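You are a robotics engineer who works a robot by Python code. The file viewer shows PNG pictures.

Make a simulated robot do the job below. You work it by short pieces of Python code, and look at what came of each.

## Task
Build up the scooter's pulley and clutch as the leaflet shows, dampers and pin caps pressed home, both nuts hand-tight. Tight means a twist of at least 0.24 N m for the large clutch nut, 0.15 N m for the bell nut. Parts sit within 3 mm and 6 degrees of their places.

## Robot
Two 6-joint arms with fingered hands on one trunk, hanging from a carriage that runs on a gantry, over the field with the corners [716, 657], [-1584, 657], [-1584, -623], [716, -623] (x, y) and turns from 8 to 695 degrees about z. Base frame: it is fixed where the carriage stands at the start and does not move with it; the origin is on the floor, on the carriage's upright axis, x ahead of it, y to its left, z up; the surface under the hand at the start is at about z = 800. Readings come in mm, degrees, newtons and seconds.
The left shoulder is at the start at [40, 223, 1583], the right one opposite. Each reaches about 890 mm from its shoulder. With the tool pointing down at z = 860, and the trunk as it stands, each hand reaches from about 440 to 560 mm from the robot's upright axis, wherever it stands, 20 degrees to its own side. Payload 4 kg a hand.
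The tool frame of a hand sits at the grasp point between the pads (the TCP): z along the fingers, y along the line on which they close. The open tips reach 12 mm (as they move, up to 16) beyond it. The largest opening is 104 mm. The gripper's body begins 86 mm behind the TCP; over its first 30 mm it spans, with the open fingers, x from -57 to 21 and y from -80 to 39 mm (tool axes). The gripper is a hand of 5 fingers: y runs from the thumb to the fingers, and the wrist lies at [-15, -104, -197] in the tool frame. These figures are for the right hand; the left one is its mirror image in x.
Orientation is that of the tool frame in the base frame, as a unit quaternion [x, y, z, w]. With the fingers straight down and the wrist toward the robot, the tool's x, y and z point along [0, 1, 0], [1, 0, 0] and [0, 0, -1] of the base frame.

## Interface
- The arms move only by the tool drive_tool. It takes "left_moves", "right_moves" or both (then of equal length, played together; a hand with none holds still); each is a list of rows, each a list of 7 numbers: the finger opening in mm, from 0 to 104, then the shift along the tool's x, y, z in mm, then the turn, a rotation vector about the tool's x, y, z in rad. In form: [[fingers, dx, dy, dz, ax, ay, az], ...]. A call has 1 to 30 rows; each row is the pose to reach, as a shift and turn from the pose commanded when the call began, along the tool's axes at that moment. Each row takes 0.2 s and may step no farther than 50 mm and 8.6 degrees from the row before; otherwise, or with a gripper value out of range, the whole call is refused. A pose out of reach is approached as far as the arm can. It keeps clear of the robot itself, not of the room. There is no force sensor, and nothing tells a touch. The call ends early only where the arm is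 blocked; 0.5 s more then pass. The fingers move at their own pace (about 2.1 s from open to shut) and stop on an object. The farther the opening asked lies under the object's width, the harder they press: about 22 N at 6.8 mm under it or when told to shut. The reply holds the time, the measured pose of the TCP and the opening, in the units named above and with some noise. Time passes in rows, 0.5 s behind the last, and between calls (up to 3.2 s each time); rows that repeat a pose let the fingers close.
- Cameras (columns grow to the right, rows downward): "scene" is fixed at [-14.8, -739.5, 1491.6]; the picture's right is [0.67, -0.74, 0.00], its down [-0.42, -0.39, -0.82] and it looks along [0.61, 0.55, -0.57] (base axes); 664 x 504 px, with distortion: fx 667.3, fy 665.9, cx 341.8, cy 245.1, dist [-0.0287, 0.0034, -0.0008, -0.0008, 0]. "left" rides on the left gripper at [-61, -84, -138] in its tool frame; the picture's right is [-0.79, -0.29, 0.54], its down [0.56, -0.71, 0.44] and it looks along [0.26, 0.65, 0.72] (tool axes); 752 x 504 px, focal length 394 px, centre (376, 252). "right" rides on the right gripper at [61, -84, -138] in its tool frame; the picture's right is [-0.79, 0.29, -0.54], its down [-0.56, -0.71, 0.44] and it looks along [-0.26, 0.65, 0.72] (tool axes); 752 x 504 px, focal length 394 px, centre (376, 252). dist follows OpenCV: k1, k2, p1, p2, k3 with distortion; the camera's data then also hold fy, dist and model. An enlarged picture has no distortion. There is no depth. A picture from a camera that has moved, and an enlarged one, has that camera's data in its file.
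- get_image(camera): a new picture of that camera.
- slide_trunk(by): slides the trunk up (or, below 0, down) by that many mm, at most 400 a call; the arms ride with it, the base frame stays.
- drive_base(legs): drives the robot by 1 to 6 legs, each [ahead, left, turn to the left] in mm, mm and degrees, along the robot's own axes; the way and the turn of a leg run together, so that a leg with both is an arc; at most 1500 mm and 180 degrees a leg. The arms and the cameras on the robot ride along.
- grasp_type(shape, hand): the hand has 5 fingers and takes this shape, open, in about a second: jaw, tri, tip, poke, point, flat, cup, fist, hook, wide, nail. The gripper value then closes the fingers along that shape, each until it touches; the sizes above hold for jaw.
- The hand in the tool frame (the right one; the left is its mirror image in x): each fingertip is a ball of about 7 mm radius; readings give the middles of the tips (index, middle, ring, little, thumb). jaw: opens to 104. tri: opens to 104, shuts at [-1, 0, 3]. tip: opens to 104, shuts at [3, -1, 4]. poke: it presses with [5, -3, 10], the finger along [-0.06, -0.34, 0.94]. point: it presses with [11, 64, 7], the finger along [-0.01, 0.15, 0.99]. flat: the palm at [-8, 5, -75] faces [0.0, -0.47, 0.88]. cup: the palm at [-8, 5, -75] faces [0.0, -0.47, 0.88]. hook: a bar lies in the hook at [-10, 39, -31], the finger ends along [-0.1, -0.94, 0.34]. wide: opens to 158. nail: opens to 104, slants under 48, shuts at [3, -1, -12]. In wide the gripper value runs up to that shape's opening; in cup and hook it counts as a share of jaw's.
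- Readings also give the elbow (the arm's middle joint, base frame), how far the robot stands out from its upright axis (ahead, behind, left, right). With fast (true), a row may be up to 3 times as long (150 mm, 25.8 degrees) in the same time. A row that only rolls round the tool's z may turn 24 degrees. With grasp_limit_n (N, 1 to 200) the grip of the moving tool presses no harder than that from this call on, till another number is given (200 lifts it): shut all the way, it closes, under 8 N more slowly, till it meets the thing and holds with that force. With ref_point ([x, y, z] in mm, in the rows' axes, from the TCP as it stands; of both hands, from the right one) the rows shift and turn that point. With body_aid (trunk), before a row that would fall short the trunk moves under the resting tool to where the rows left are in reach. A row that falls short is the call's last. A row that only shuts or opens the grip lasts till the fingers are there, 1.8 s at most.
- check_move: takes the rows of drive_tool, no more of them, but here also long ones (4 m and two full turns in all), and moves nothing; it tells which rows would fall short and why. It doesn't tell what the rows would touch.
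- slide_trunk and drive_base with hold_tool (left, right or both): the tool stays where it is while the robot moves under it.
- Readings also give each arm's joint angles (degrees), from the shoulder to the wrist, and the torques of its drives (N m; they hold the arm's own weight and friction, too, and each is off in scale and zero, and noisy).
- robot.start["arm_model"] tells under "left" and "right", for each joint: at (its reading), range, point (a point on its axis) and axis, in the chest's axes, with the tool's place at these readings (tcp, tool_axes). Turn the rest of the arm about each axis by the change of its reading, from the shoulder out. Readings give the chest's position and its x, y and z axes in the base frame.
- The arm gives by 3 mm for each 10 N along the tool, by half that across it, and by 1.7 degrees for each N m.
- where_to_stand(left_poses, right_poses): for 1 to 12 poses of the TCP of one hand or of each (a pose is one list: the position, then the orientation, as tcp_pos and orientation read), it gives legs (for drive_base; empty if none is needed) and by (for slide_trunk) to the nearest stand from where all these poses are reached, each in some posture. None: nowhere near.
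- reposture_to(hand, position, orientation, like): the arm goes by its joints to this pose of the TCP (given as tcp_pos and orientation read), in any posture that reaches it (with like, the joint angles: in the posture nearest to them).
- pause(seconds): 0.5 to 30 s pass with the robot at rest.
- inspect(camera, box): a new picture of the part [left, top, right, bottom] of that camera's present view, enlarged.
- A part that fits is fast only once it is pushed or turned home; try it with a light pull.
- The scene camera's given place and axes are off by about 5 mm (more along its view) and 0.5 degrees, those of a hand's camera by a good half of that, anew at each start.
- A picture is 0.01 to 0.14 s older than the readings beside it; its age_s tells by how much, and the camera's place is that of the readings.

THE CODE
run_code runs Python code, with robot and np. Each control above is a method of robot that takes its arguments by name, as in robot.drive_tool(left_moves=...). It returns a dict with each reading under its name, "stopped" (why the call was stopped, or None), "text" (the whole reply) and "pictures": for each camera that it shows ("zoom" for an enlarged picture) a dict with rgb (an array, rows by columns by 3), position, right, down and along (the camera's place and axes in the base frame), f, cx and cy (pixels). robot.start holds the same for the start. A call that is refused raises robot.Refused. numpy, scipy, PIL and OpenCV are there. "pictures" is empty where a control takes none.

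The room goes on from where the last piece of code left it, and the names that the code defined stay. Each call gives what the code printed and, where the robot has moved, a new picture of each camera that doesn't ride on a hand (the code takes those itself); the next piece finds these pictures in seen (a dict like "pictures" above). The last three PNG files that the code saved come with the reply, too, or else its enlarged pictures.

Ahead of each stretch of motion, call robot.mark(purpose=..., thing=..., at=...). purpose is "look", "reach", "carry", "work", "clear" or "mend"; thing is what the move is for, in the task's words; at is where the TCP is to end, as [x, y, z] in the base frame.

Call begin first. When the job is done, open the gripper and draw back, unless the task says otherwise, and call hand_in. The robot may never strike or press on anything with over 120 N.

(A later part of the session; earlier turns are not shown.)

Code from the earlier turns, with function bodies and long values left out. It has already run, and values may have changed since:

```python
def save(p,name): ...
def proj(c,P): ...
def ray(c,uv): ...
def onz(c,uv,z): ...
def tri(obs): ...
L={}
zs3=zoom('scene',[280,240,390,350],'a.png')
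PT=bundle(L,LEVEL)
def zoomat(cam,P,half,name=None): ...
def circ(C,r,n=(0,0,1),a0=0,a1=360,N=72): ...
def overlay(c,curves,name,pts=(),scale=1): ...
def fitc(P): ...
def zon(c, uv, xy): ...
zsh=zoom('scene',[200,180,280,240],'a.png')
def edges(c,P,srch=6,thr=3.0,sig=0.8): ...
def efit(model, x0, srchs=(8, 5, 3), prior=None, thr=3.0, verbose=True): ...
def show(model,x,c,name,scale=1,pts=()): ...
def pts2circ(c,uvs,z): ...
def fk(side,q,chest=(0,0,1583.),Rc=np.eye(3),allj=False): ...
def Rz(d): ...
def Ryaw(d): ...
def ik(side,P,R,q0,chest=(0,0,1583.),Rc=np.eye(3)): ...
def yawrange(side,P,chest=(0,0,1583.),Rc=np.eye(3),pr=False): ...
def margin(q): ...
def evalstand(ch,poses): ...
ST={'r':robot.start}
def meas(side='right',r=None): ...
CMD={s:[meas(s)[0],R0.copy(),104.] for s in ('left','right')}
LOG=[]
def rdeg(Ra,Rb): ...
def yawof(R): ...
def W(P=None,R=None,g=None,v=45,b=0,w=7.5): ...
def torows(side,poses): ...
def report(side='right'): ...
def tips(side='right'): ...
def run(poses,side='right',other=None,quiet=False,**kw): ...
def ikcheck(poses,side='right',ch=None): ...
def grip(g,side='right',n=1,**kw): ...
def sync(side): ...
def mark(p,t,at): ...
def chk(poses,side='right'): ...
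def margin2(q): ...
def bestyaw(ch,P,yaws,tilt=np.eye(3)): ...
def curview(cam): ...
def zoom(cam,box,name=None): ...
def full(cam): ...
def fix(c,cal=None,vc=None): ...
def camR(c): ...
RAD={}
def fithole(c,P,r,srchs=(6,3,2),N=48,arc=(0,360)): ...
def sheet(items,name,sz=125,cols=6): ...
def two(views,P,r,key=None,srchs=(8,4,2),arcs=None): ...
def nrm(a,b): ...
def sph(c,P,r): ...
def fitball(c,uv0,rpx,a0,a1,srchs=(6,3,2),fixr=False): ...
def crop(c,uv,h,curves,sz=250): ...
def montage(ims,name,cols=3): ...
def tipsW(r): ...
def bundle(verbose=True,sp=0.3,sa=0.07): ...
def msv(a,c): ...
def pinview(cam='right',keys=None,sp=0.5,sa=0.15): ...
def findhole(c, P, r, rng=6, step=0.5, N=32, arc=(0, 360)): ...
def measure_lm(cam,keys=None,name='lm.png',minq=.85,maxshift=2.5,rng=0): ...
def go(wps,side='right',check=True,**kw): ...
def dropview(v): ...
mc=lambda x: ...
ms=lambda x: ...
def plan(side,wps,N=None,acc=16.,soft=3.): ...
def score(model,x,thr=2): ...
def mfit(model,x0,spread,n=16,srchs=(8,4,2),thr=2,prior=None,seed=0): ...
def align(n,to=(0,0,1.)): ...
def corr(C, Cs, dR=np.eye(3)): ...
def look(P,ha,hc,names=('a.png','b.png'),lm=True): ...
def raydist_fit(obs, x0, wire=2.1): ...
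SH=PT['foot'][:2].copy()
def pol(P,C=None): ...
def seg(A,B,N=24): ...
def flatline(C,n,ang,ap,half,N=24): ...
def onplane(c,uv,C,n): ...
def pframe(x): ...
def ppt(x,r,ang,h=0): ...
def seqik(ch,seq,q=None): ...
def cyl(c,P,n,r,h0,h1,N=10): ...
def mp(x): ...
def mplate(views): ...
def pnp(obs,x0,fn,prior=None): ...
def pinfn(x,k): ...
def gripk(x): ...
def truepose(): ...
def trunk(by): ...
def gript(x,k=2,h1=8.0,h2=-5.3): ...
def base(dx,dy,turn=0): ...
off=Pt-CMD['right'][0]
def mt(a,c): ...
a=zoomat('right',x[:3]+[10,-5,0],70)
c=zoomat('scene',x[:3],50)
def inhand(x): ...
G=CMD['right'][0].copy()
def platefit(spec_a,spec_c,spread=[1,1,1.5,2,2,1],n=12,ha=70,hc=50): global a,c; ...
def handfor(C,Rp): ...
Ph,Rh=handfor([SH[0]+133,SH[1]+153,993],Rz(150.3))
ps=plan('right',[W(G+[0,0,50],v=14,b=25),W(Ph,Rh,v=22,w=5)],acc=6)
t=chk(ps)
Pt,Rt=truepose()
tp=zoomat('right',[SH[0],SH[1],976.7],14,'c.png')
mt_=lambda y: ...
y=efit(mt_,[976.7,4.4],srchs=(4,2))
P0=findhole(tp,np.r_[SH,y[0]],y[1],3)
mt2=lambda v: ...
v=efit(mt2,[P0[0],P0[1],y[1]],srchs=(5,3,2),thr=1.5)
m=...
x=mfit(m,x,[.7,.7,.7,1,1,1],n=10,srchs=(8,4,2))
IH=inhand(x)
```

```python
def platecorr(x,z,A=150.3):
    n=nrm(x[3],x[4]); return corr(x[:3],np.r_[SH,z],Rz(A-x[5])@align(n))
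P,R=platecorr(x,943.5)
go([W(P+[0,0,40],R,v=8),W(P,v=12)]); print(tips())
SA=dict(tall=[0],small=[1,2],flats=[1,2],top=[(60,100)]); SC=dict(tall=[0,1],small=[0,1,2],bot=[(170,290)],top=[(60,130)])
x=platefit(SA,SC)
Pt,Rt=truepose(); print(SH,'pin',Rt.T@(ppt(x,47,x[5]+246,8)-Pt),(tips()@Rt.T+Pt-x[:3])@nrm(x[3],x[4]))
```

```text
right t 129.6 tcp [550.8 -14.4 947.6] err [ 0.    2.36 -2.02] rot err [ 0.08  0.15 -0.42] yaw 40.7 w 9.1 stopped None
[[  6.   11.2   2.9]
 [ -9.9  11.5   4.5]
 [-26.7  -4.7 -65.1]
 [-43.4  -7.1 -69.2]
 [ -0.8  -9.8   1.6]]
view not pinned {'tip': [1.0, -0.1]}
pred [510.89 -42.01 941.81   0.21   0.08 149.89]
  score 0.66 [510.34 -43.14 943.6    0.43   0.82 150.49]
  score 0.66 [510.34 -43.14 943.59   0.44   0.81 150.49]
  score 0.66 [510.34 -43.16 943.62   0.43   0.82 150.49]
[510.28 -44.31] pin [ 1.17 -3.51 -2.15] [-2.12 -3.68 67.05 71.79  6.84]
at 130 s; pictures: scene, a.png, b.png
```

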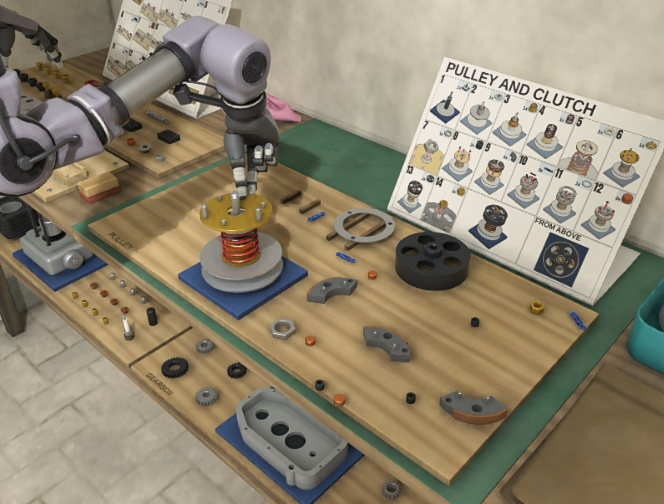

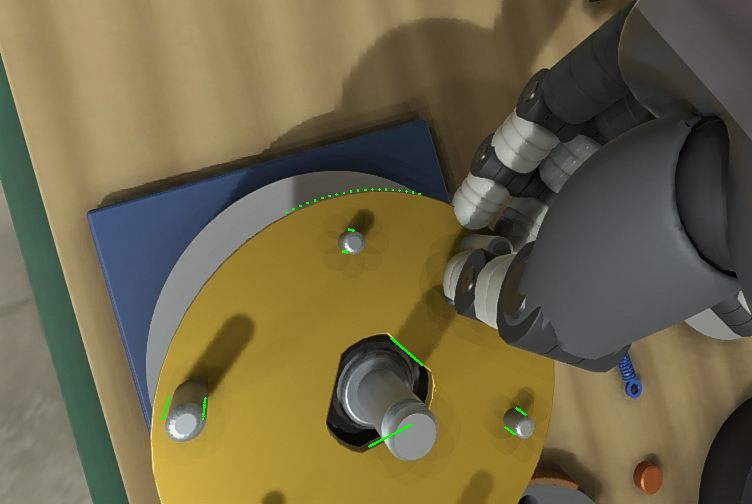

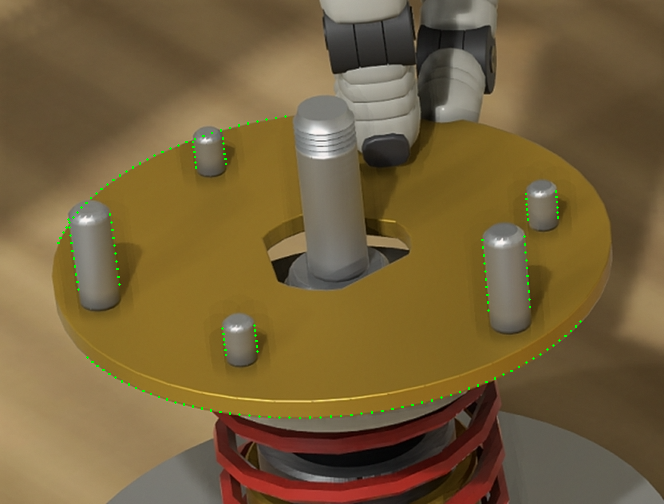

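```python
def look(P,ha,hc,names=('a.png','b.png'),lm=True):
    if lm:
        g=measure_lm('right',name=None,maxshift=4,rng=3,minq=.93)
        if len(g)>=1: pinview(sp=.8,sa=.12)
        else: print('view not pinned')
    return zoomat('right',P,ha,names[0]),zoomat('scene',P,hc,names[1])
pinview(sp=.8,sa=.12)
SA=dict(tall=[0],small=[1,2],flats=[0,2],top=[(60,100)])
m=mplate([(a,SA),(c,SC)]); x=mfit(m,x,[.7,.7,.7,.5,.5,.5],n=10,srchs=(8,4,2)); IH=inhand(x)
P,R=platecorr(x,939.8)
go([W(P,R,v=1.5),W(P-[0,0,11],v=2)]); print(tips())
x=platefit(SA,SC)
```

```text
view r62 1 [-1.    0.03 -0.12  0.   -0.01 -0.01] rms 0.015501245055589145
  score 0.82 [509.78 -43.72 944.06   0.54   0.85 150.55]
  score 0.82 [509.78 -43.73 944.07   0.54   0.86 150.54]
  score 0.82 [509.78 -43.73 944.07   0.54   0.85 150.54]
right t 131.7 tcp [551.1 -15.  935.6] err [-0.29  2.59  0.42] rot err [-0.06 -0.26 -0.21] yaw 40.7 w 9.1 stopped None
[[  6.   11.2   2.9]
 [-10.1   9.5   4.3]
 [-26.7  -4.7 -65.1]
 [-43.4  -7.1 -69.2]
 [ -0.8  -9.8   1.6]]
view r63 1 [-0.35  0.58 -0.58  0.05  0.04  0.01] rms 0.016983821824237706
pred [510.78 -43.71 930.58  -0.37   0.11 150.53]
  score 0.66 [511.13 -44.19 929.79   0.33   0.49 149.73]
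  score 0.66 [511.09 -44.22 929.83   0.33   0.49 149.73]
  score 0.66 [511.02 -44.31 929.89   0.34   0.5  149.7 ]
at 132 s; pictures: scene, a.png, b.png
```

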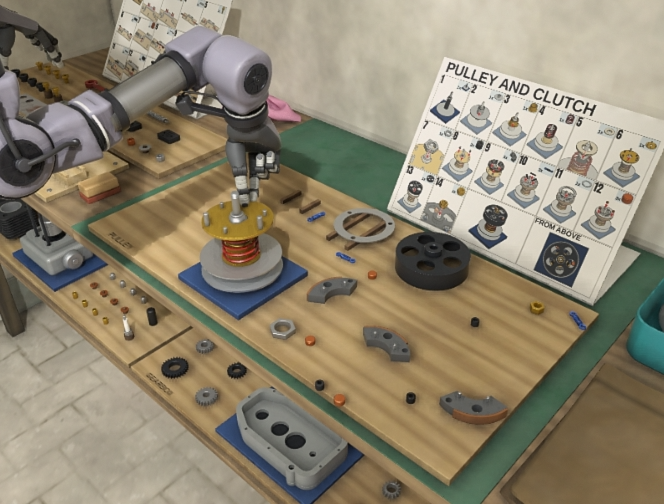

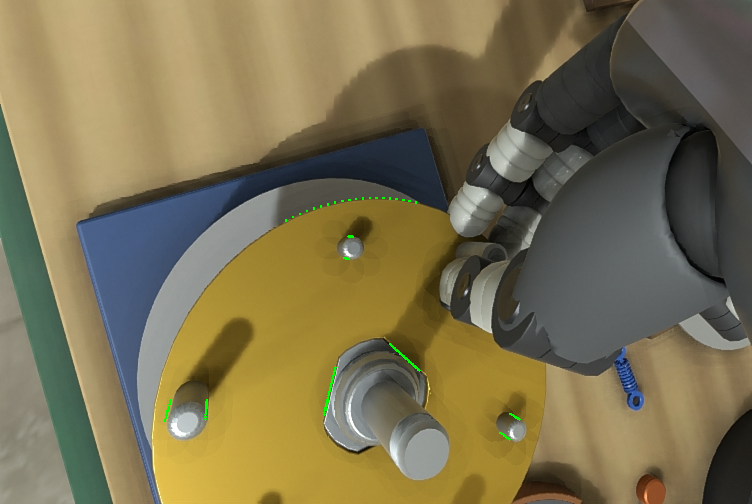

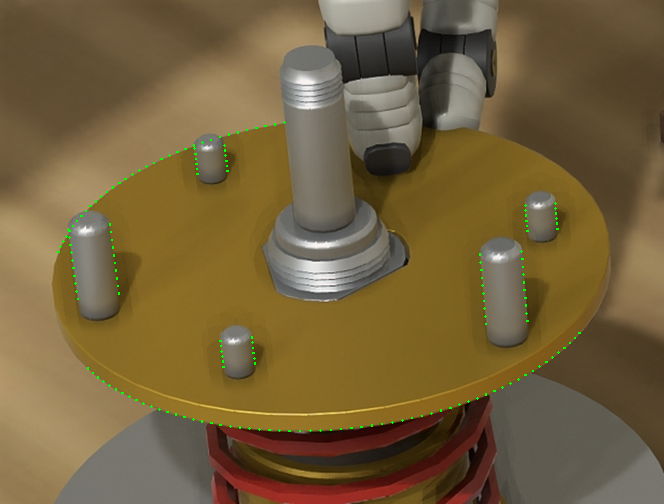

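```python
def hexcurves(c_,C,A,ap,h,n=(0,0,1.),top=None,bot=None,vert=True):
    n=np.asarray(n,float); o=[]; d=fix(c_)['position']-C; vb=np.degrees(np.arctan2(d[1],d[0]))
    for k in range(6):
        an=A+60*k; f=np.cos(np.radians(an-vb))
        if f<-.15: o.append((c_,flatline(C,n,an,ap,ap*.4,N=10)))
        elif f>.25: o.append((c_,flatline(C-h*n,n,an,ap,ap*.4,N=10)))
    return o
NL=onz(fix(zs3),(92,395),822.3); print(NL)
zn=zoomat('scene',NL,20,'c.png')
Q=findhole(zn,NL,12.4,3)
m=lambda x:[(zn,circ([x[0],x[1],822.3],x[2]))]+hexcurves(zn,np.array([x[0],x[1],822.3]),x[3],x[4],x[5])
xn=mfit(m,[Q[0],Q[1],12.4,30,18,8],[.3,.3,.3,30,.5,1],n=30,srchs=(10,5,2)); show(m,xn,zn,'a.png')
print({k:np.round(PT[k],2).tolist() for k in ('ringA','sh1big','dm1','dm2','dm3','nutS','sp1a','cap1','cap2','stick','stick2','corner')})
def heightof(P,r,h0,half=12):
    z=zoomat('scene',P,half); m=lambda x:[(z,circ([P[0],P[1],P[2]-x[0]],x[1],a0=170,a1=275))]+cyl(z,np.array(P),np.array([0,0,-1.]),x[1],2,h0-2)
    x=mfit(m,[h0,r],[1.5,.5],n=6,srchs=(8,4,2),thr=1.5); return z,m,x
z,m2,x2=heightof(PT['dm1'],6,10); show(m2,x2,z,'b.png')
```

```text
[ 466.37 -183.52  822.3 ]
  score 0.84 [ 465.72 -183.91   12.28   30.11   17.1     8.84]
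  score 0.83 [ 465.71 -183.91   12.27   30.1    17.11    8.82]
  score 0.83 [ 465.72 -183.91   12.29   30.06   17.11    8.84]
{'ringA': [763.53, -49.88, 824.13], 'sh1big': [578.04, -169.15, 827.54], 'dm1': [668.81, -386.13, 824.14], 'dm2': [485.57, -406.18, 824.11], 'dm3': [421.54, -302.2, 824.13], 'nutS': [761.9, -438.08, 823.57], 'sp1a': [704.17, -5.67, 818.5], 'cap1': [654.39, -196.96, 821.48], 'cap2': [475.36, -231.48, 821.53], 'stick': [681.31, -75.56, 813.74], 'stick2': [711.53, 22.07, 813.65], 'corner': [819.99, -513.53, 813.36]}
  score 0.84 [10.5  6.2]
  score 0.83 [10.46  6.2 ]
  score 0.83 [10.46  6.2 ]
at 132 s; pictures: c.png, a.png, b.png
```

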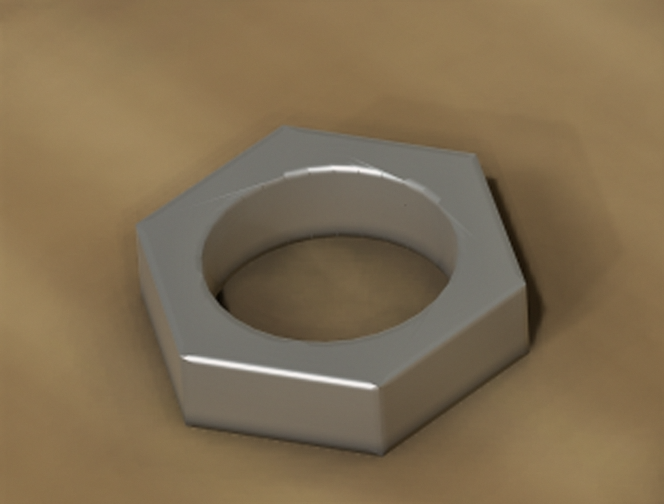

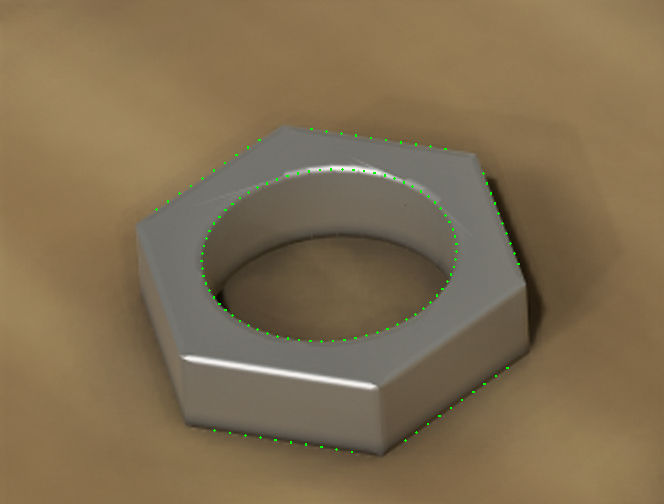

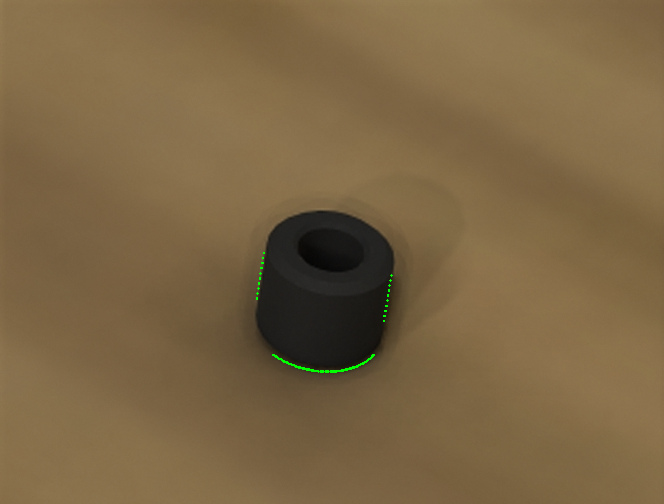

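```python
NL=np.array([465.5,-184.2,822.6])
mark('clear','drive plate',CMD['right'][0]+[0,0,65])
grip(24); P=CMD['right'][0].copy()
mark('reach','clutch nut',NL)
go([W(P+[0,0,25],v=10),W(P+[0,0,68],g=34,v=25,b=20),W([490,-140,985],Ryaw(30),g=44,b=50,v=35),W([NL[0],NL[1],868],Ryaw(30),g=46,v=30)])
def shape(s):
    ST['r']=robot.grasp_type(shape=s,hand='right'); LOG.append(ST['r']); CMD['right'][2]=158. if s=='wide' else 104.; print(s,tips().tolist(),ST['r']['right_grip_width'])
pls=zoomat('scene',np.r_[SH,932],50,'c.png')
m=mplate([(pls,dict(tall=[0,1,2],small=[0,1,2],bot=[(170,290)],top=[(60,130)]))]); xpl=mfit(m,[SH[0],SH[1],929.6,0,0,150],[.3,.3,.3,.3,.3,.5],n=4,prior=[.5,.5,3,2,2,5])
for dz in (0,40,70,100):
    ch=np.array(ST['r']['chest position'])+[0,0,dz]; print(dz,yawrange('right',[SH[0],SH[1],941],ch),yawrange('right',[SH[0],SH[1],985],ch),yawrange('right',[NL[0],NL[1],822],ch))
```

```text
right t 133.2 tcp [551.6 -15.7 934.8] err [ 0.21  1.89 -0.38] rot err [-0.08 -0.08  0.03] yaw 40.9 w 26.3 stopped None
right t 136.9 tcp [ 464.5 -181.1  868.4] err [-1.   3.1  0.4] rot err [-0.1   0.06 -0.26] yaw 29.7 w 46.1 stopped None
  score 0.18 [510.44 -44.16 928.7    2.04  -0.88 152.36]
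  score 0.18 [510.39 -44.26 928.78   2.    -0.87 152.35]
  score 0.17 [510.47 -44.25 928.96   1.72  -0.83 152.31]
0 [-130, 120] [-120, 110] [-180, 160]
40 [-140, 120] [-130, 120] [-180, 150]
70 [-160, 140] [-140, 120] [-170, 80]
100 [-170, 170] [-150, 130] [-140, 50]
at 137 s; pictures: scene, c.png
```

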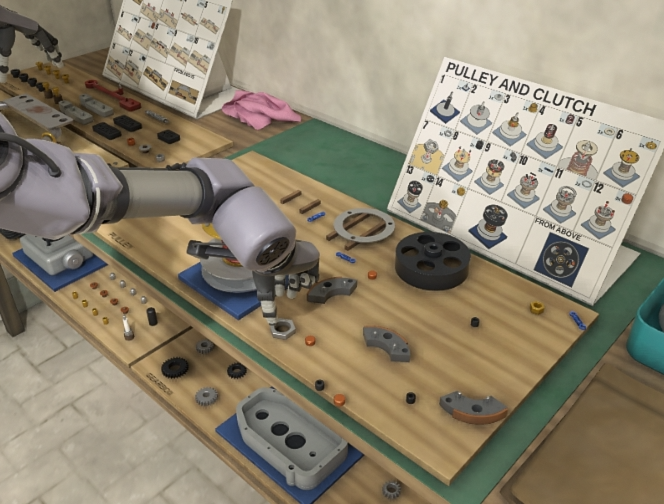

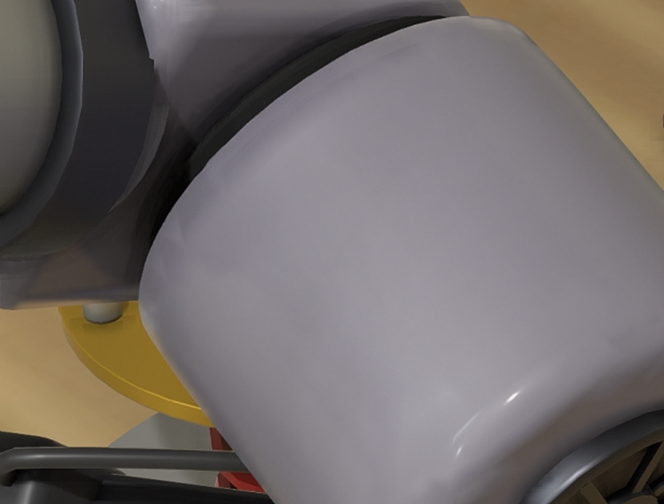

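```python
CMD['right'][0]=CMD['right'][0]+np.array([-.5,2.4,0])
shape('nail')
go([W([NL[0],NL[1],845],Ryaw(30),g=45,v=10)]); print(tips())
a,c=look(NL+[0,0,12],40,35)
```

```text
nail [[11.6, 57.4, 3.0], [-9.9, -2.2, -44.7], [-26.3, -6.9, -55.4], [-41.9, -10.4, -63.0], [-0.5, -57.7, 1.7]] 94.5
right t 139.8 tcp [ 464.5 -185.   845.7] err [-1.  -0.8  0.7] rot err [-0.1   0.06 -0.26] yaw 29.7 w 46.1 stopped None
[[  7.5  27.  -12.2]
 [ -9.6  -3.5 -47.5]
 [-26.5  -7.1 -55.9]
 [-41.9 -10.4 -63. ]
 [  0.6 -29.7 -11.9]]
view r67 3 [-0.75  0.54  0.4   0.01 -0.03  0.11] rms 0.013597382846223485
at 140 s; pictures: scene, a.png, b.png
```

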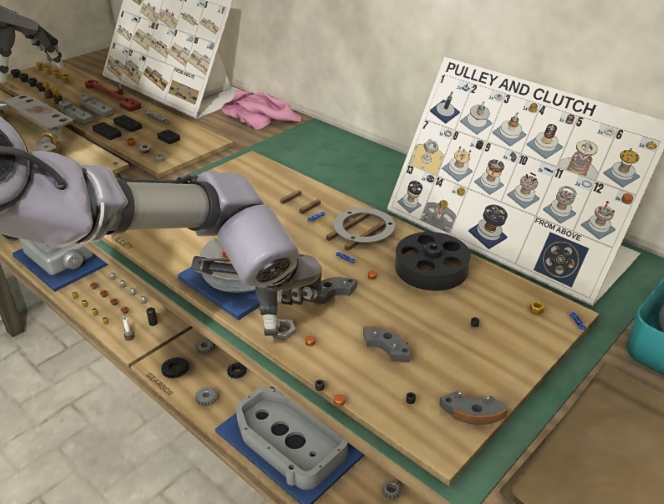

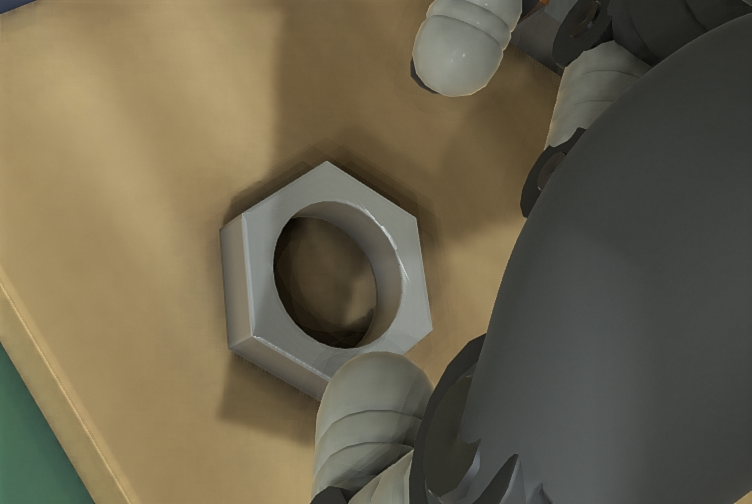

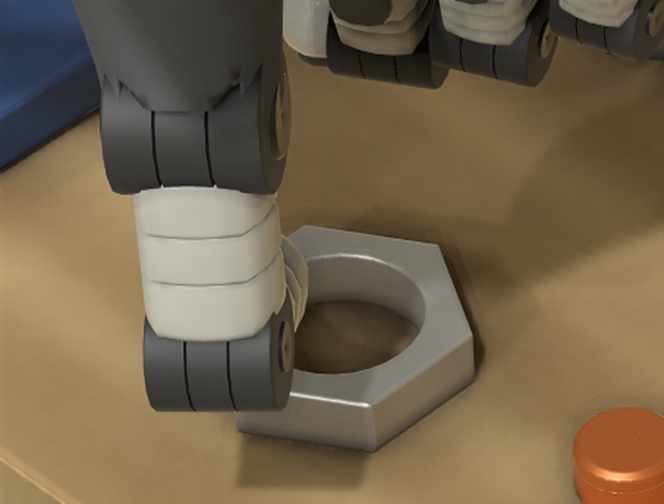

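```python
def mnut(views,rb=12.28,ap=17.1,h=8.85,tilt=False):
    def m(x):
        n=nrm(x[4],x[5]) if tilt else np.array([0,0,1.]); o=[]
        for c_,arc in views:
            if arc is not None: o.append((c_,circ(x[:3],rb,n,a0=arc[0],a1=arc[1],N=48)))
            o+=hexcurves(c_,np.array(x[:3]),x[3],ap,h,n)
        return o
    return m
m=mnut([(a,(0,360)),(zn,(0,360))]); xn=mfit(m,[465.7,-183.9,822.3,30],[.5,.5,.5,1],n=6); show(m,xn,a,'c.png')
NL=xn[:3].copy(); off=truepose()[0]-CMD['right'][0]; print(off)
shape('tri')
Rn_=Ryaw(30.1); G=NL-Rn_@np.array([-1.2,0,0])-off*[.7,.7,0]; G[2]=813.4+9.0+3.6-0.3
go([W([G[0],G[1],838],Rn_,g=46,v=10),W(G,g=45,v=4)]); print(tips())
a,c=look(NL+[0,0,5],35,30); Pt,Rt=truepose(); print(tips()@Rt.T+Pt,'nut in tool',Rt.T@(NL-Pt))
```

```text
Traceback (most recent call last):
  File "code112", line 10, in <module>
    m=mnut([(a,(0,360)),(zn,(0,360))]); xn=mfit(m,[465.7,-183.9,822.3,30],[.5,.5,.5,1],n=6); show(m,xn,a,'c.png')
                                           ~~~~^^^^^^^^^^^^^^^^^^^^^^^^^^^^^^^^^^^^^^^^^^^^
  File "code57", line 16, in mfit
    return out[0][1]
           ~~~^^^
IndexError: list index out of range
at 140 s; pictures: none, as the robot has not moved
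```

```python
import traceback
try: xn=efit(m,[465.7,-183.9,822.3,30])
except Exception: print(traceback.format_exc()[-700:])
print(type(zn),type(a))
```

```text
^^^^^^^^
    return np.atleast_1d(self.fun(x))
                         ~~~~~~~~^^^
    return self.f(x, *self.args, **self.kwargs)
           ~~~~~~^^^^^^^^^^^^^^^^^^^^^^^^^^^^^^
  File "code18", line 23, in res
    o.append(((proj(cc,P)-q)*n).sum(1)[ok])
               ~~~~~~~~~~^~
ValueError: operands could not be broadcast together with shapes (10,2) (48,2) 

<class 'dict'> <class 'dict'>
at 140 s; pictures: none, as the robot has not moved
```

```python
def mnut(views,x0,rb=12.28,ap=17.1,h=8.85,skip={}):
    sel=[]
    for iv,(c_,arc) in enumerate(views):
        d=fix(c_)['position']-np.array(x0[:3]); vb=np.degrees(np.arctan2(d[1],d[0]))
        for k in range(6):
            an=x0[3]+60*k; f=np.cos(np.radians(an-vb))
            if any(abs((an-s_+180)%360-180)<31 for s_ in skip.get(iv,())): continue
            if f<-.2: sel.append((c_,k,0))
            elif f>.25: sel.append((c_,k,h))
    def m(x):
        n=nrm(x[4],x[5]) if len(x)>4 else np.array([0,0,1.]); C=np.array(x[:3])
        return [(c_,circ(C,rb,n,a0=arc[0],a1=arc[1],N=48)) for c_,arc in views if arc is not None]+[(c_,flatline(C-hh*n,n,x[3]+60*k,ap,ap*.42,N=12)) for c_,k,hh in sel]
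    return m
x0=[465.7,-183.9,822.3,30]; m=mnut([(a,(0,360)),(zn,(0,360))],x0,skip={0:(210,)}); xn=mfit(m,x0,[.5,.5,.5,1],n=6); show(m,xn,a,'c.png')
NL=xn[:3].copy(); off=truepose()[0]-CMD['right'][0]; print(off)
shape('tri')
Rn_=Ryaw(30.1); G=NL-Rn_@np.array([-1.2,0,0])-off*[.7,.7,0]; G[2]=813.4+9.0+3.6-0.5
go([W([G[0],G[1],838],Rn_,g=46,v=10),W(G,g=45,v=4)]); print(tips())
a,c=look(NL+[0,0,5],35,30); Pt,Rt=truepose(); print(tips()@Rt.T+Pt,'nut in tool',Rt.T@(NL-Pt))
```

```text
score 0.86 [ 465.41 -184.31  822.77   29.95]
  score 0.86 [ 465.41 -184.31  822.77   29.94]
  score 0.86 [ 465.41 -184.31  822.78   29.97]
[-1.75 -0.26  1.1 ]
tri [[11.3, 58.0, 3.4], [-9.8, 53.8, 4.5], [-26.2, -6.8, -55.2], [-41.9, -10.4, -63.0], [0.2, -58.9, 1.6]] 95.7
right t 143.2 tcp [ 465.4 -183.7  825.7] err [-0.64 -0.62  0.2 ] rot err [-0.1   0.06 -0.36] yaw 29.7 w 46.1 stopped None
[[  8.2  30.5   3.9]
 [-10.1  30.1   3.6]
 [-26.2  -6.8 -55.2]
 [-41.9 -10.4 -63. ]
 [ -0.2 -30.7   3.1]]
view r69 2 [-0.4   0.2  -0.52 -0.    0.01  0.  ] rms 0.061609429997101874
[[ 487.4  -161.25  821.21]
 [ 496.14 -177.34  821.53]
 [ 472.16 -209.52  880.42]
 [ 476.83 -224.92  888.24]
 [ 438.44 -198.91  822.14]] nut in tool [-0.91 -0.04  2.41]
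at 143 s; pictures: scene, c.png, a.png, b.png
```

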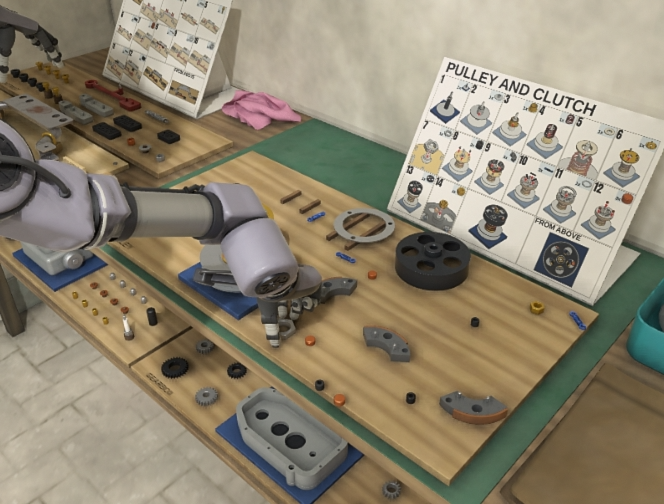

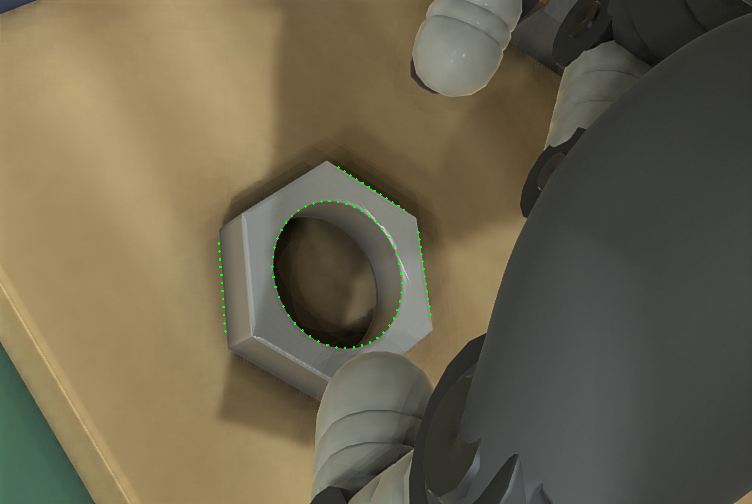

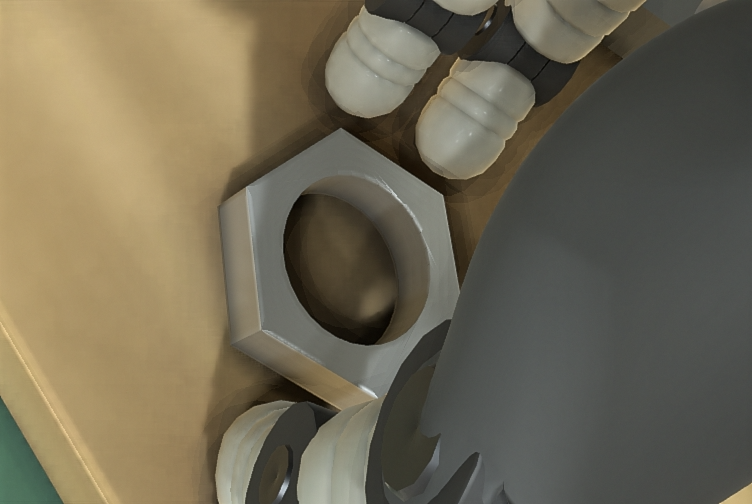

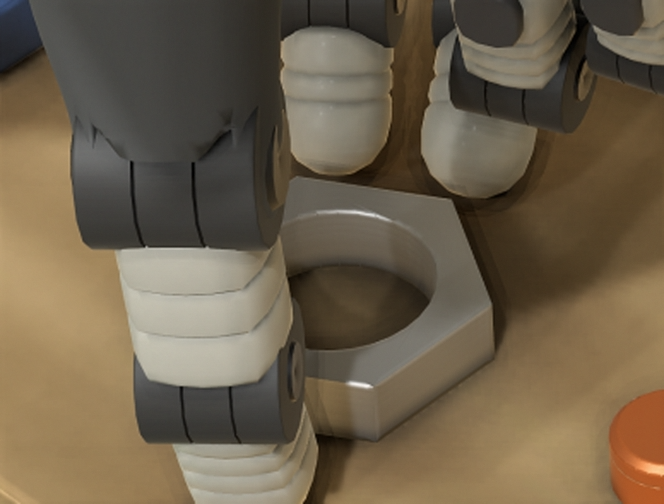

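```python
G=CMD['right'][0]-[0,0,1.0]
go([W(G,g=40,v=2)],quiet=True)
grip(10,grasp_limit_n=9,n=2); print(tips())
mark('carry','clutch nut',[SH[0],SH[1],944])
go([W(G+[0,0,16],v=6)]); print(tips())
Pt,Rt=meas(); a,c=look(Pt,35,30); Pt,Rt=truepose()
x0=list(Pt+Rt@[-1,0,2])+[30,0,0]; m=mnut([(a,(0,360)),(c,(-80,100))],x0,skip={0:(210,330,30),1:(150,210,90)}); xn=mfit(m,x0,[1,1,1.5,2,3,3],n=14); show(m,xn,a,'a.png'); show(m,xn,c,'b.png'); print(Rt.T@(xn[:3]-Pt))
```

```text
right t 145.2 tcp [ 466.3 -184.7  827. ] err [ 0.26 -1.62  2.5 ] rot err [-0.18  0.37 -0.36] yaw 29.7 w 25.1 stopped None
[[  7.2  19.7   3.5]
 [-10.4  18.4   3.8]
 [-25.9  -7.1 -55.7]
 [-41.9  -8.9 -62.2]
 [ -0.3 -25.9   4.3]]
right t 146.5 tcp [ 465.7 -182.5  840.8] err [-0.34  0.58  0.3 ] rot err [-0.04  0.16 -0.36] yaw 29.7 w 27.1 stopped None
[[  7.2  19.7   3.5]
 [-10.4  18.4   3.8]
 [-26.7  -4.8 -63.9]
 [-43.3  -7.  -69.6]
 [ -0.3 -25.    4.1]]
view r72 3 [ 0.01  0.46  0.06 -0.01 -0.01  0.04] rms 0.0343855765269004
  score 0.39 [ 466.63 -184.04  839.69   25.12    4.46   -1.78]
  score 0.35 [ 467.42 -183.4   839.26   26.56    0.49   -2.2 ]
  score 0.33 [ 465.04 -182.37  841.4    25.7     1.55    4.56]
[-2.19 -0.19  1.17]
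at 147 s; pictures: scene, a.png, b.png
```

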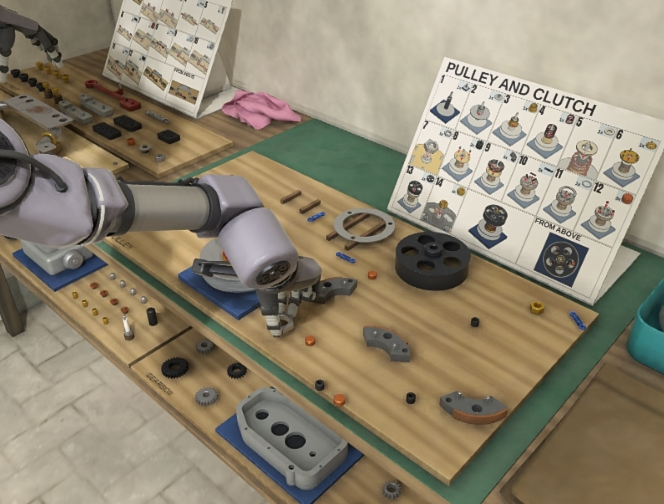

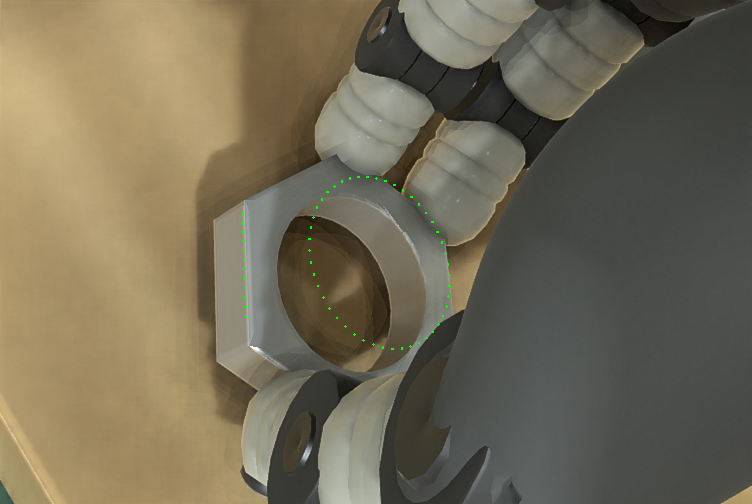

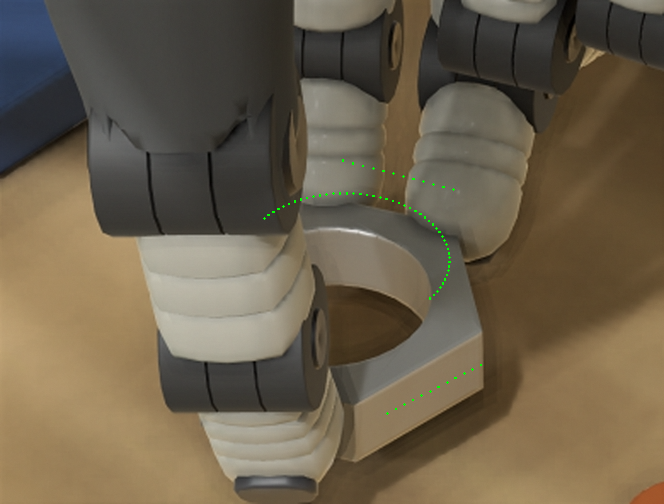

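```python
def nutfn(ap,h):
    def fn(x,k):
        i,b=k; n=nrm(x[4],x[5]); an=np.radians(x[3]+30+60*i); return np.array(x[:3])+align((0,0,1.),n)@np.array([ap/.866*np.cos(an),ap/.866*np.sin(an),-h*b])
    return fn
xn=pnp([(a,(0,0),(335,155)),(a,(1,0),(243,201)),(a,(2,0),(250,345)),(a,(1,1),(214,219)),(a,(2,1),(217,361)),(c,(4,0),(482,335)),(c,(3,0),(356,405)),(c,(4,1),(484,388)),(c,(3,1),(356,461))],x0,nutfn(17.1,8.85))
m=mnut([(a,(0,360)),(c,(-80,60))],xn,skip={0:(210,330,30),1:(150,210,90,30)}); xn=mfit(m,xn,[.3,.3,.3,1,1,1],n=6,srchs=(5,3,2)); show(m,xn,a,'a.png'); show(m,xn,c,'b.png')
nn=nrm(xn[4],xn[5]); print(Rt.T@(xn[:3]-Pt),Rt.T@nn,(tips()@Rt.T+Pt-xn[:3])@nn)
```

```text
pnp [ 463.06 -184.34  835.88   25.39    0.      0.  ] 8.2
  score 0.79 [ 463.02 -184.32  836.27   25.81    0.91   -1.36]
  score 0.79 [ 463.02 -184.32  836.27   25.84    0.91   -1.38]
  score 0.79 [ 463.02 -184.32  836.27   25.83    0.92   -1.33]
[-0.65 -3.45  4.6 ] [-0.03 -0.   -1.  ] [ 0.86  1.05 69.2  75.37  0.51]
at 147 s; pictures: a.png, b.png
```

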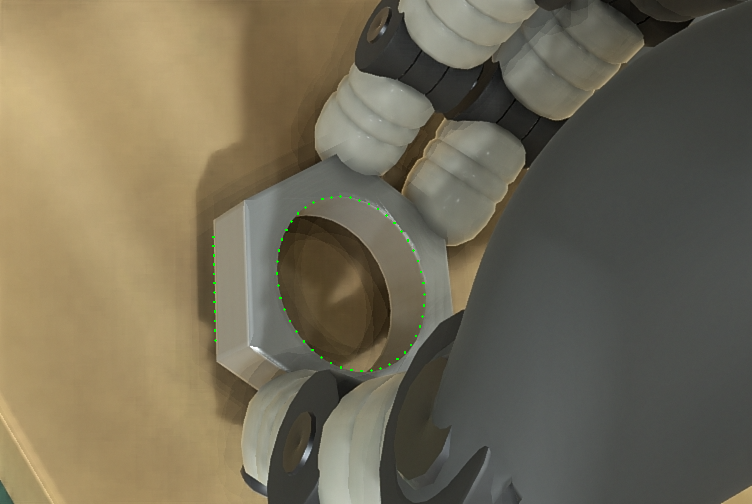

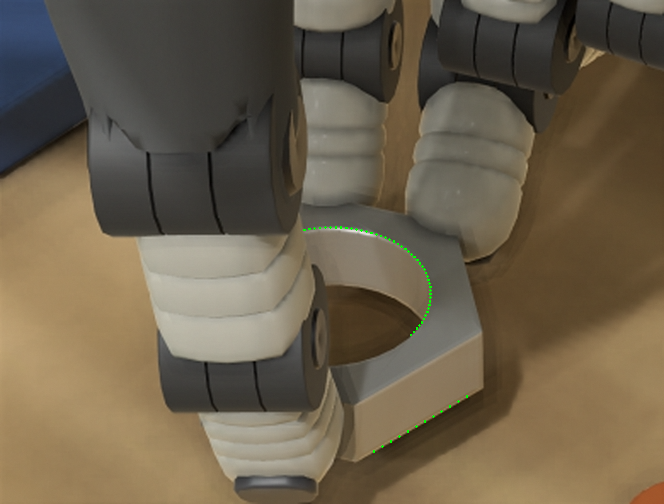

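```python
def xpose(x,iy=3,it=(4,5)):
    n=nrm(x[it[0]],x[it[1]]); return np.array(x[:3]),align((0,0,1.),n)@Rz(x[iy])
def setIH(C,Rp):
    global IH
    Pt,Rt=truepose(); IH=(Rt.T@(C-Pt),Rt.T@Rp)
def predict():
    Pt,Rt=truepose(); C=Pt+Rt@IH[0]; Rp=Rt@IH[1]; nn=Rp[:,2]; u=align((0,0,1.),nn).T@Rp[:,0]
    return C,np.degrees(np.arctan2(u[1],u[0])),np.degrees(np.arctan(nn[0]/nn[2])),np.degrees(np.arctan(nn[1]/nn[2]))
setIH(*xpose(xn))
Ph,Rh=handfor([SH[0],SH[1],953],Rz(95)); print(Ph,yawof(Rh))
go([W(G+[0,0,110],Ryaw(45),v=25,b=40),W([Ph[0]-15,Ph[1]-45,1003],Ryaw(85),v=28,b=25),W([Ph[0],Ph[1],1001],Rh,v=18,b=6),W(Ph,v=12)]); print(tips())
Pt,Rt=meas(); a,c=look(Pt,35,30); C,A,t1,t2=predict(); x0=list(C)+[A,t1,t2]; print(x0)
```

```text
[508.97 -41.02 957.58] 98.965923091301
right t 150.4 tcp [510.4 -41.3 957.3] err [ 1.43 -0.28 -0.28] rot err [ 0.05 -0.11 -0.02] yaw 98.9 w 27.0 stopped None
[[  7.2  19.7   3.5]
 [-10.2  17.8   3.9]
 [-27.1  -3.5 -65.9]
 [-43.5  -7.4 -70.6]
 [ -0.3 -25.    4.1]]
view r73 1 [-0.37 -0.13 -0.4  -0.01  0.05 -0.  ] rms 0.012346553898904326
[np.float64(511.3440293948481), np.float64(-44.71769199424056), np.float64(952.3239852726538), np.float64(94.97772724895265), np.float64(-0.06133122662467884), np.float64(-0.031440649310681204)]
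at 150 s; pictures: scene, a.png, b.png
```

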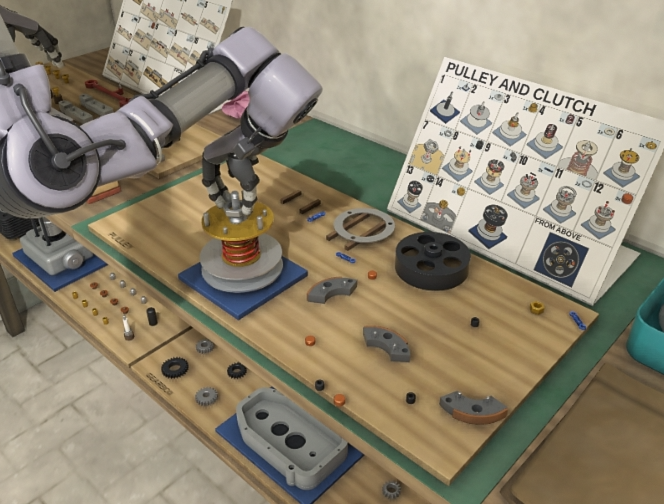

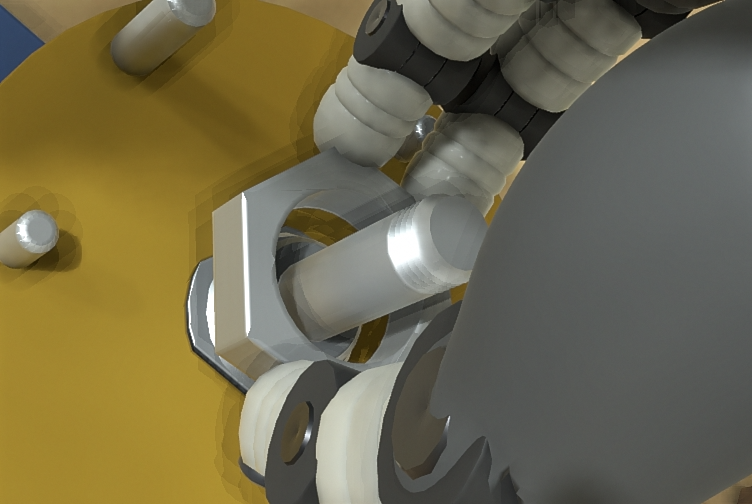

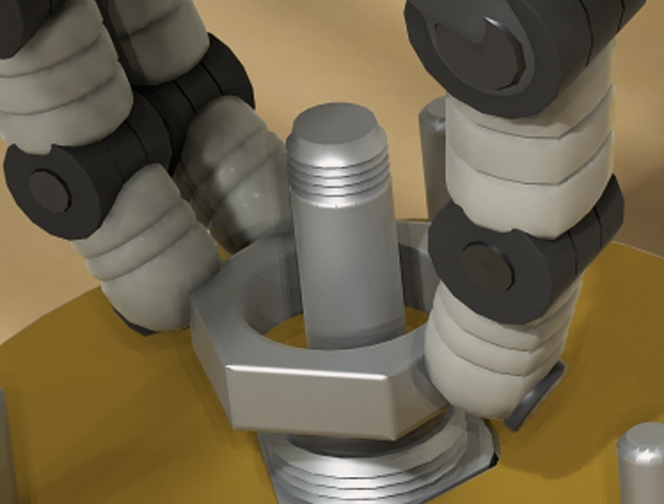

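```python
m=mnut([(a,(170,270)),(c,(110,270))],x0,skip={0:(275,35,335,95),1:(275,35,335,95)}); xn=mfit(m,x0,[.7,.7,.7,1.5,2,2],n=14,srchs=(8,4,2),prior=[2,2,2,3,2,2]); show(m,xn,a,'a.png'); show(m,xn,c,'b.png'); print(SH)
pls=zoomat('scene',np.r_[SH,932],50)
m=mplate([(pls,dict(tall=[0,1],small=[0,1],bot=[(170,290)]))]); xpl=mfit(m,[SH[0],SH[1],929.6,0,0,150],[.3,.3,.3,.3,.3,.5],n=4,prior=[.5,.5,3,2,2,5]); show(m,xpl,pls,'c.png')
```

```text
score 0.73 [510.66 -43.46 951.43  88.32   0.62   4.58]
  score 0.73 [510.66 -43.47 951.5   88.16   0.4    4.42]
  score 0.73 [510.67 -43.4  952.19  93.22  -2.22   1.84]
[510.28 -44.31]
  score 0.92 [510.57 -44.76 930.94  -0.51  -0.68 149.73]
  score 0.92 [510.59 -44.75 930.93  -0.5   -0.68 149.73]
  score 0.92 [510.61 -44.71 930.91  -0.51  -0.69 149.74]
at 150 s; pictures: a.png, b.png, c.png
```

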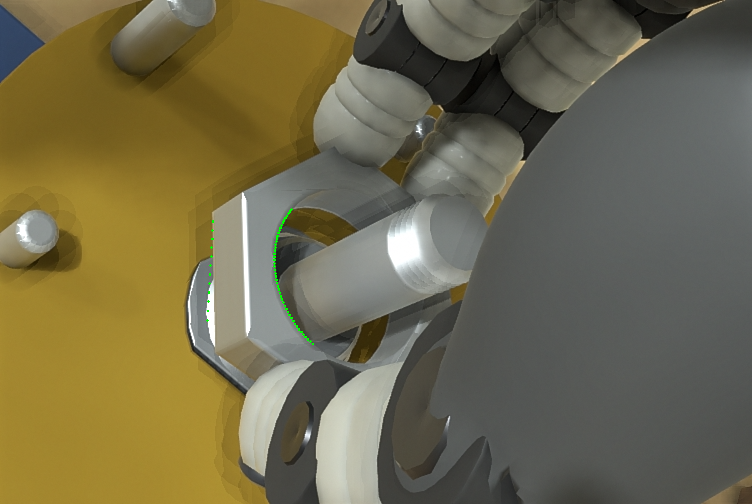

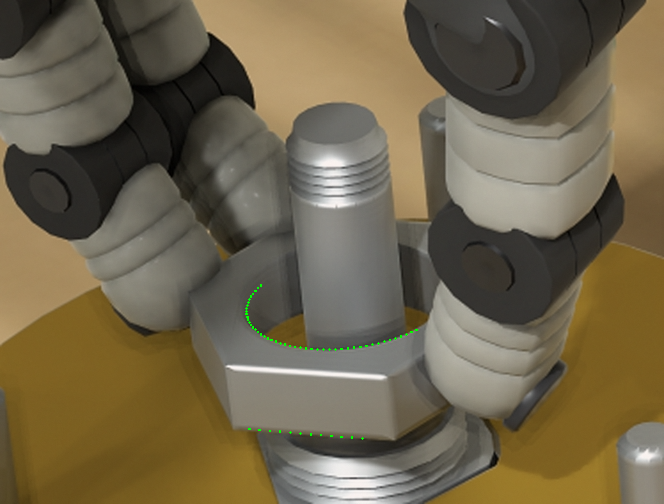

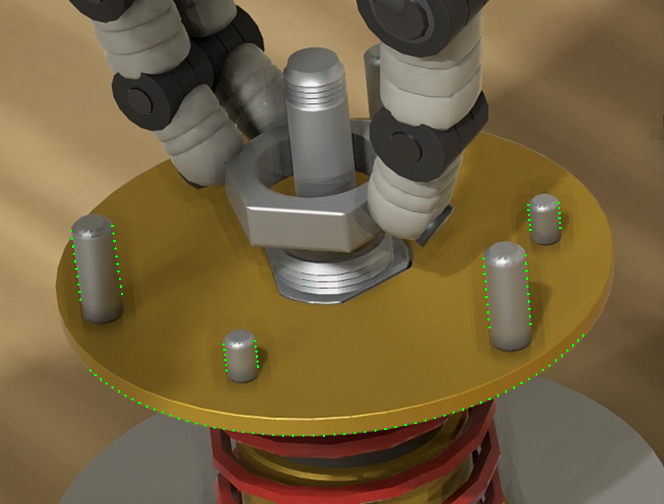

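```python
xn=pnp([(a,(0,0),(331,149)),(a,(1,0),(243,192)),(a,(2,0),(248,337)),(a,(1,1),(213,211)),(a,(2,1),(215,359)),(c,(0,0),(192,293)),(c,(1,0),(227,365)),(c,(2,0),(388,376)),(c,(0,1),(195,350)),(c,(1,1),(232,427)),(c,(2,1),(392,440))],x0,nutfn(17.0,8.6),prior=[3,3,3,3,1,1])
print(SH, zon(fix(c),(350,462),SH))
```

```text
pnp [510.6  -43.29 951.19  94.39   1.97   2.38] 8.3
[510.28 -44.31] (np.float64(929.1357473466643), array([-1.76,  1.33]))
at 150 s; pictures: none, as the robot has not moved
```

```python
P=CMD['right'][0]+np.array([-.6,-.3,0])
go([W(P-[0,0,3],v=2),W(P-[0,0,11],v=2)]); print(tips(),ST['r']['right_joint torques'])
Pt,Rt=meas(); a,c=look(Pt,35,30); print(predict())
```

```text
right t 151.8 tcp [510.4 -40.2 947.4] err [2.03 1.12 0.82] rot err [ 0.05 -0.11 -0.25] yaw 98.7 w 27.3 stopped None
[[  7.2  18.8   3.9]
 [-10.3  18.2   3.9]
 [-27.1  -3.5 -65.9]
 [-43.5  -7.4 -70.6]
 [ -0.3 -25.    4.1]] [5.08, 7.65, 1.98, 5.85, -0.02, 0.07, -0.01]
view r74 1 [ 0.14  0.17  0.22  0.01 -0.02  0.01] rms 0.007538749913808645
(array([511.85, -43.32, 943.04]), np.float64(94.7622617980871), np.float64(-0.13475185869487447), np.float64(-0.06143843043072773))
at 152 s; pictures: scene, a.png, b.png
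```

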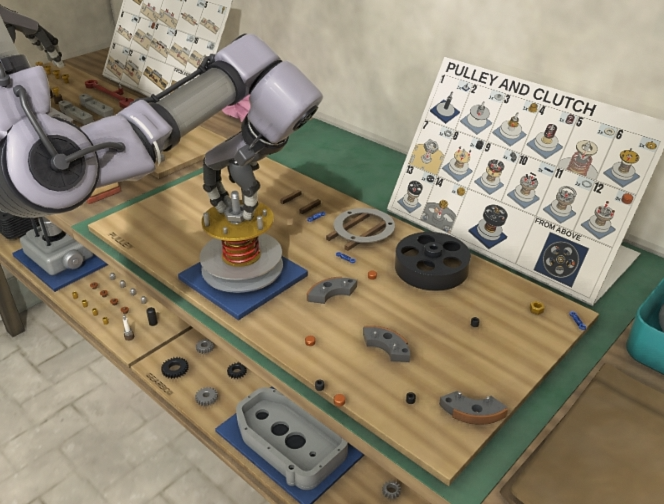

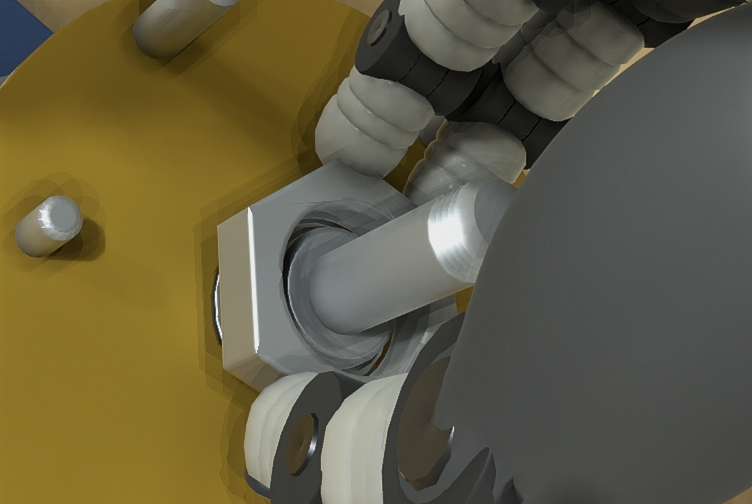

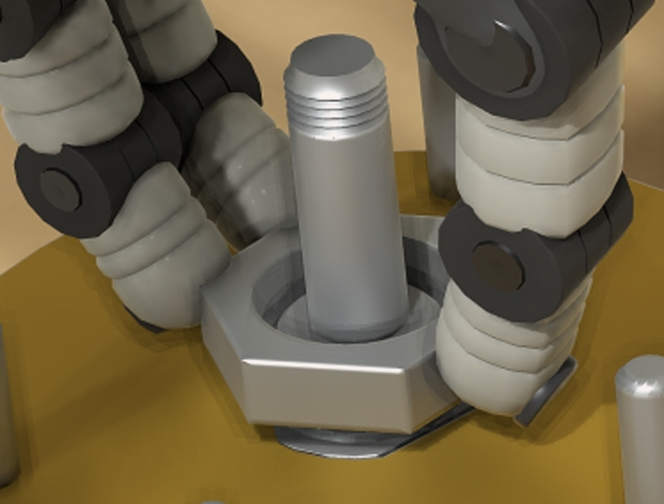

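```python
def nutstate(obs,z0,A0,ap=17.0,h=8.6,ctr=None):
    ctr=SH if ctr is None else ctr
    return pnp(obs,[ctr[0],ctr[1],z0,A0,0,0],nutfn(ap,h),prior=[.05,.05,10,30,.5,.5])
xn=nutstate([(a,(0,0),(336,158)),(a,(1,0),(249,206)),(a,(2,0),(257,353)),(a,(1,1),(218,226)),(a,(2,1),(224,370)),(c,(0,0),(202,289)),(c,(1,0),(243,360)),(c,(2,0),(405,369)),(c,(0,1),(206,346)),(c,(1,1),(248,422)),(c,(2,1),(409,433))],943,95)
```

```text
pnp [510.71 -44.23 943.83  97.09   0.     0.  ] 9.7
at 152 s; pictures: none, as the robot has not moved
```

```python
def turnposes(ax_tool,deg,dz,step=12.,shift=(0,0),g=None):
    P0,R0_,g0=CMD['right']; ax=P0+R0_@np.array([ax_tool[0],ax_tool[1],0]); N=max(2,int(np.ceil(abs(deg)/step))+2); out=[]
    wts=np.ones(N); wts[0]=.45; wts[-1]=.3; wts[-2]=.7 if N>3 else 1; s=np.cumsum(wts)/wts.sum()
    for f in s:
        Rr=Rz(deg*f); out.append((ax+Rr@(P0-ax)+np.array([shift[0]*f,shift[1]*f,dz*f]),Rr@R0_,g0 if g is None else g))
    return out
mark('work','clutch nut',[SH[0],SH[1],942])
P=CMD['right'][0]+np.array([-.8,-.5,-1.5])
go([W(P,g=0,v=2)],grasp_limit_n=16); print(tips())
ps=turnposes(IH[0],-120,-1.5); print(chk(ps))
try: run(ps)
except robot.Refused as e:
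    print(e); run(turnposes(IH[0],-120,-1.5,step=8.2))
print(tips(),ST['r']['right_joint torques'])
Pt,Rt=meas(); a,c=look(Pt,35,30); print(predict())
```

```text
right t 152.6 tcp [510.1 -40.6 947.1] err [2.53 1.22 2.02] rot err [ 0.06 -0.23 -0.25] yaw 98.7 w 26.1 stopped None
[[  7.2  18.8   3.9]
 [-10.3  18.2   3.9]
 [-27.1  -3.5 -65.9]
 [-42.6  -6.9 -70.3]
 [ -1.7 -24.    3.8]]
every row is in reach
right t 155.3 tcp [513.3 -44.4 946. ] err [1.1  1.36 2.42] rot err [ 0.14 -0.29  0.01] yaw -21.0 w 27.1 stopped None
[[  7.2  18.8   3.9]
 [-10.4  17.7   2.7]
 [-27.1  -3.5 -65.9]
 [-43.1  -7.4 -70.1]
 [ -0.4 -24.    3.3]] [0.76, 1.45, 2.23, 5.83, -1.27, 0.28, -0.08]
view r76 6 [-0.62  0.23 -0.09  0.03  0.05  0.08] rms 0.02582004718324529
(array([509.2 , -43.65, 941.31]), np.float64(-24.913170499928476), np.float64(-0.24236971860084613), np.float64(-0.16743832476430084))
at 155 s; pictures: scene, a.png, b.png
```

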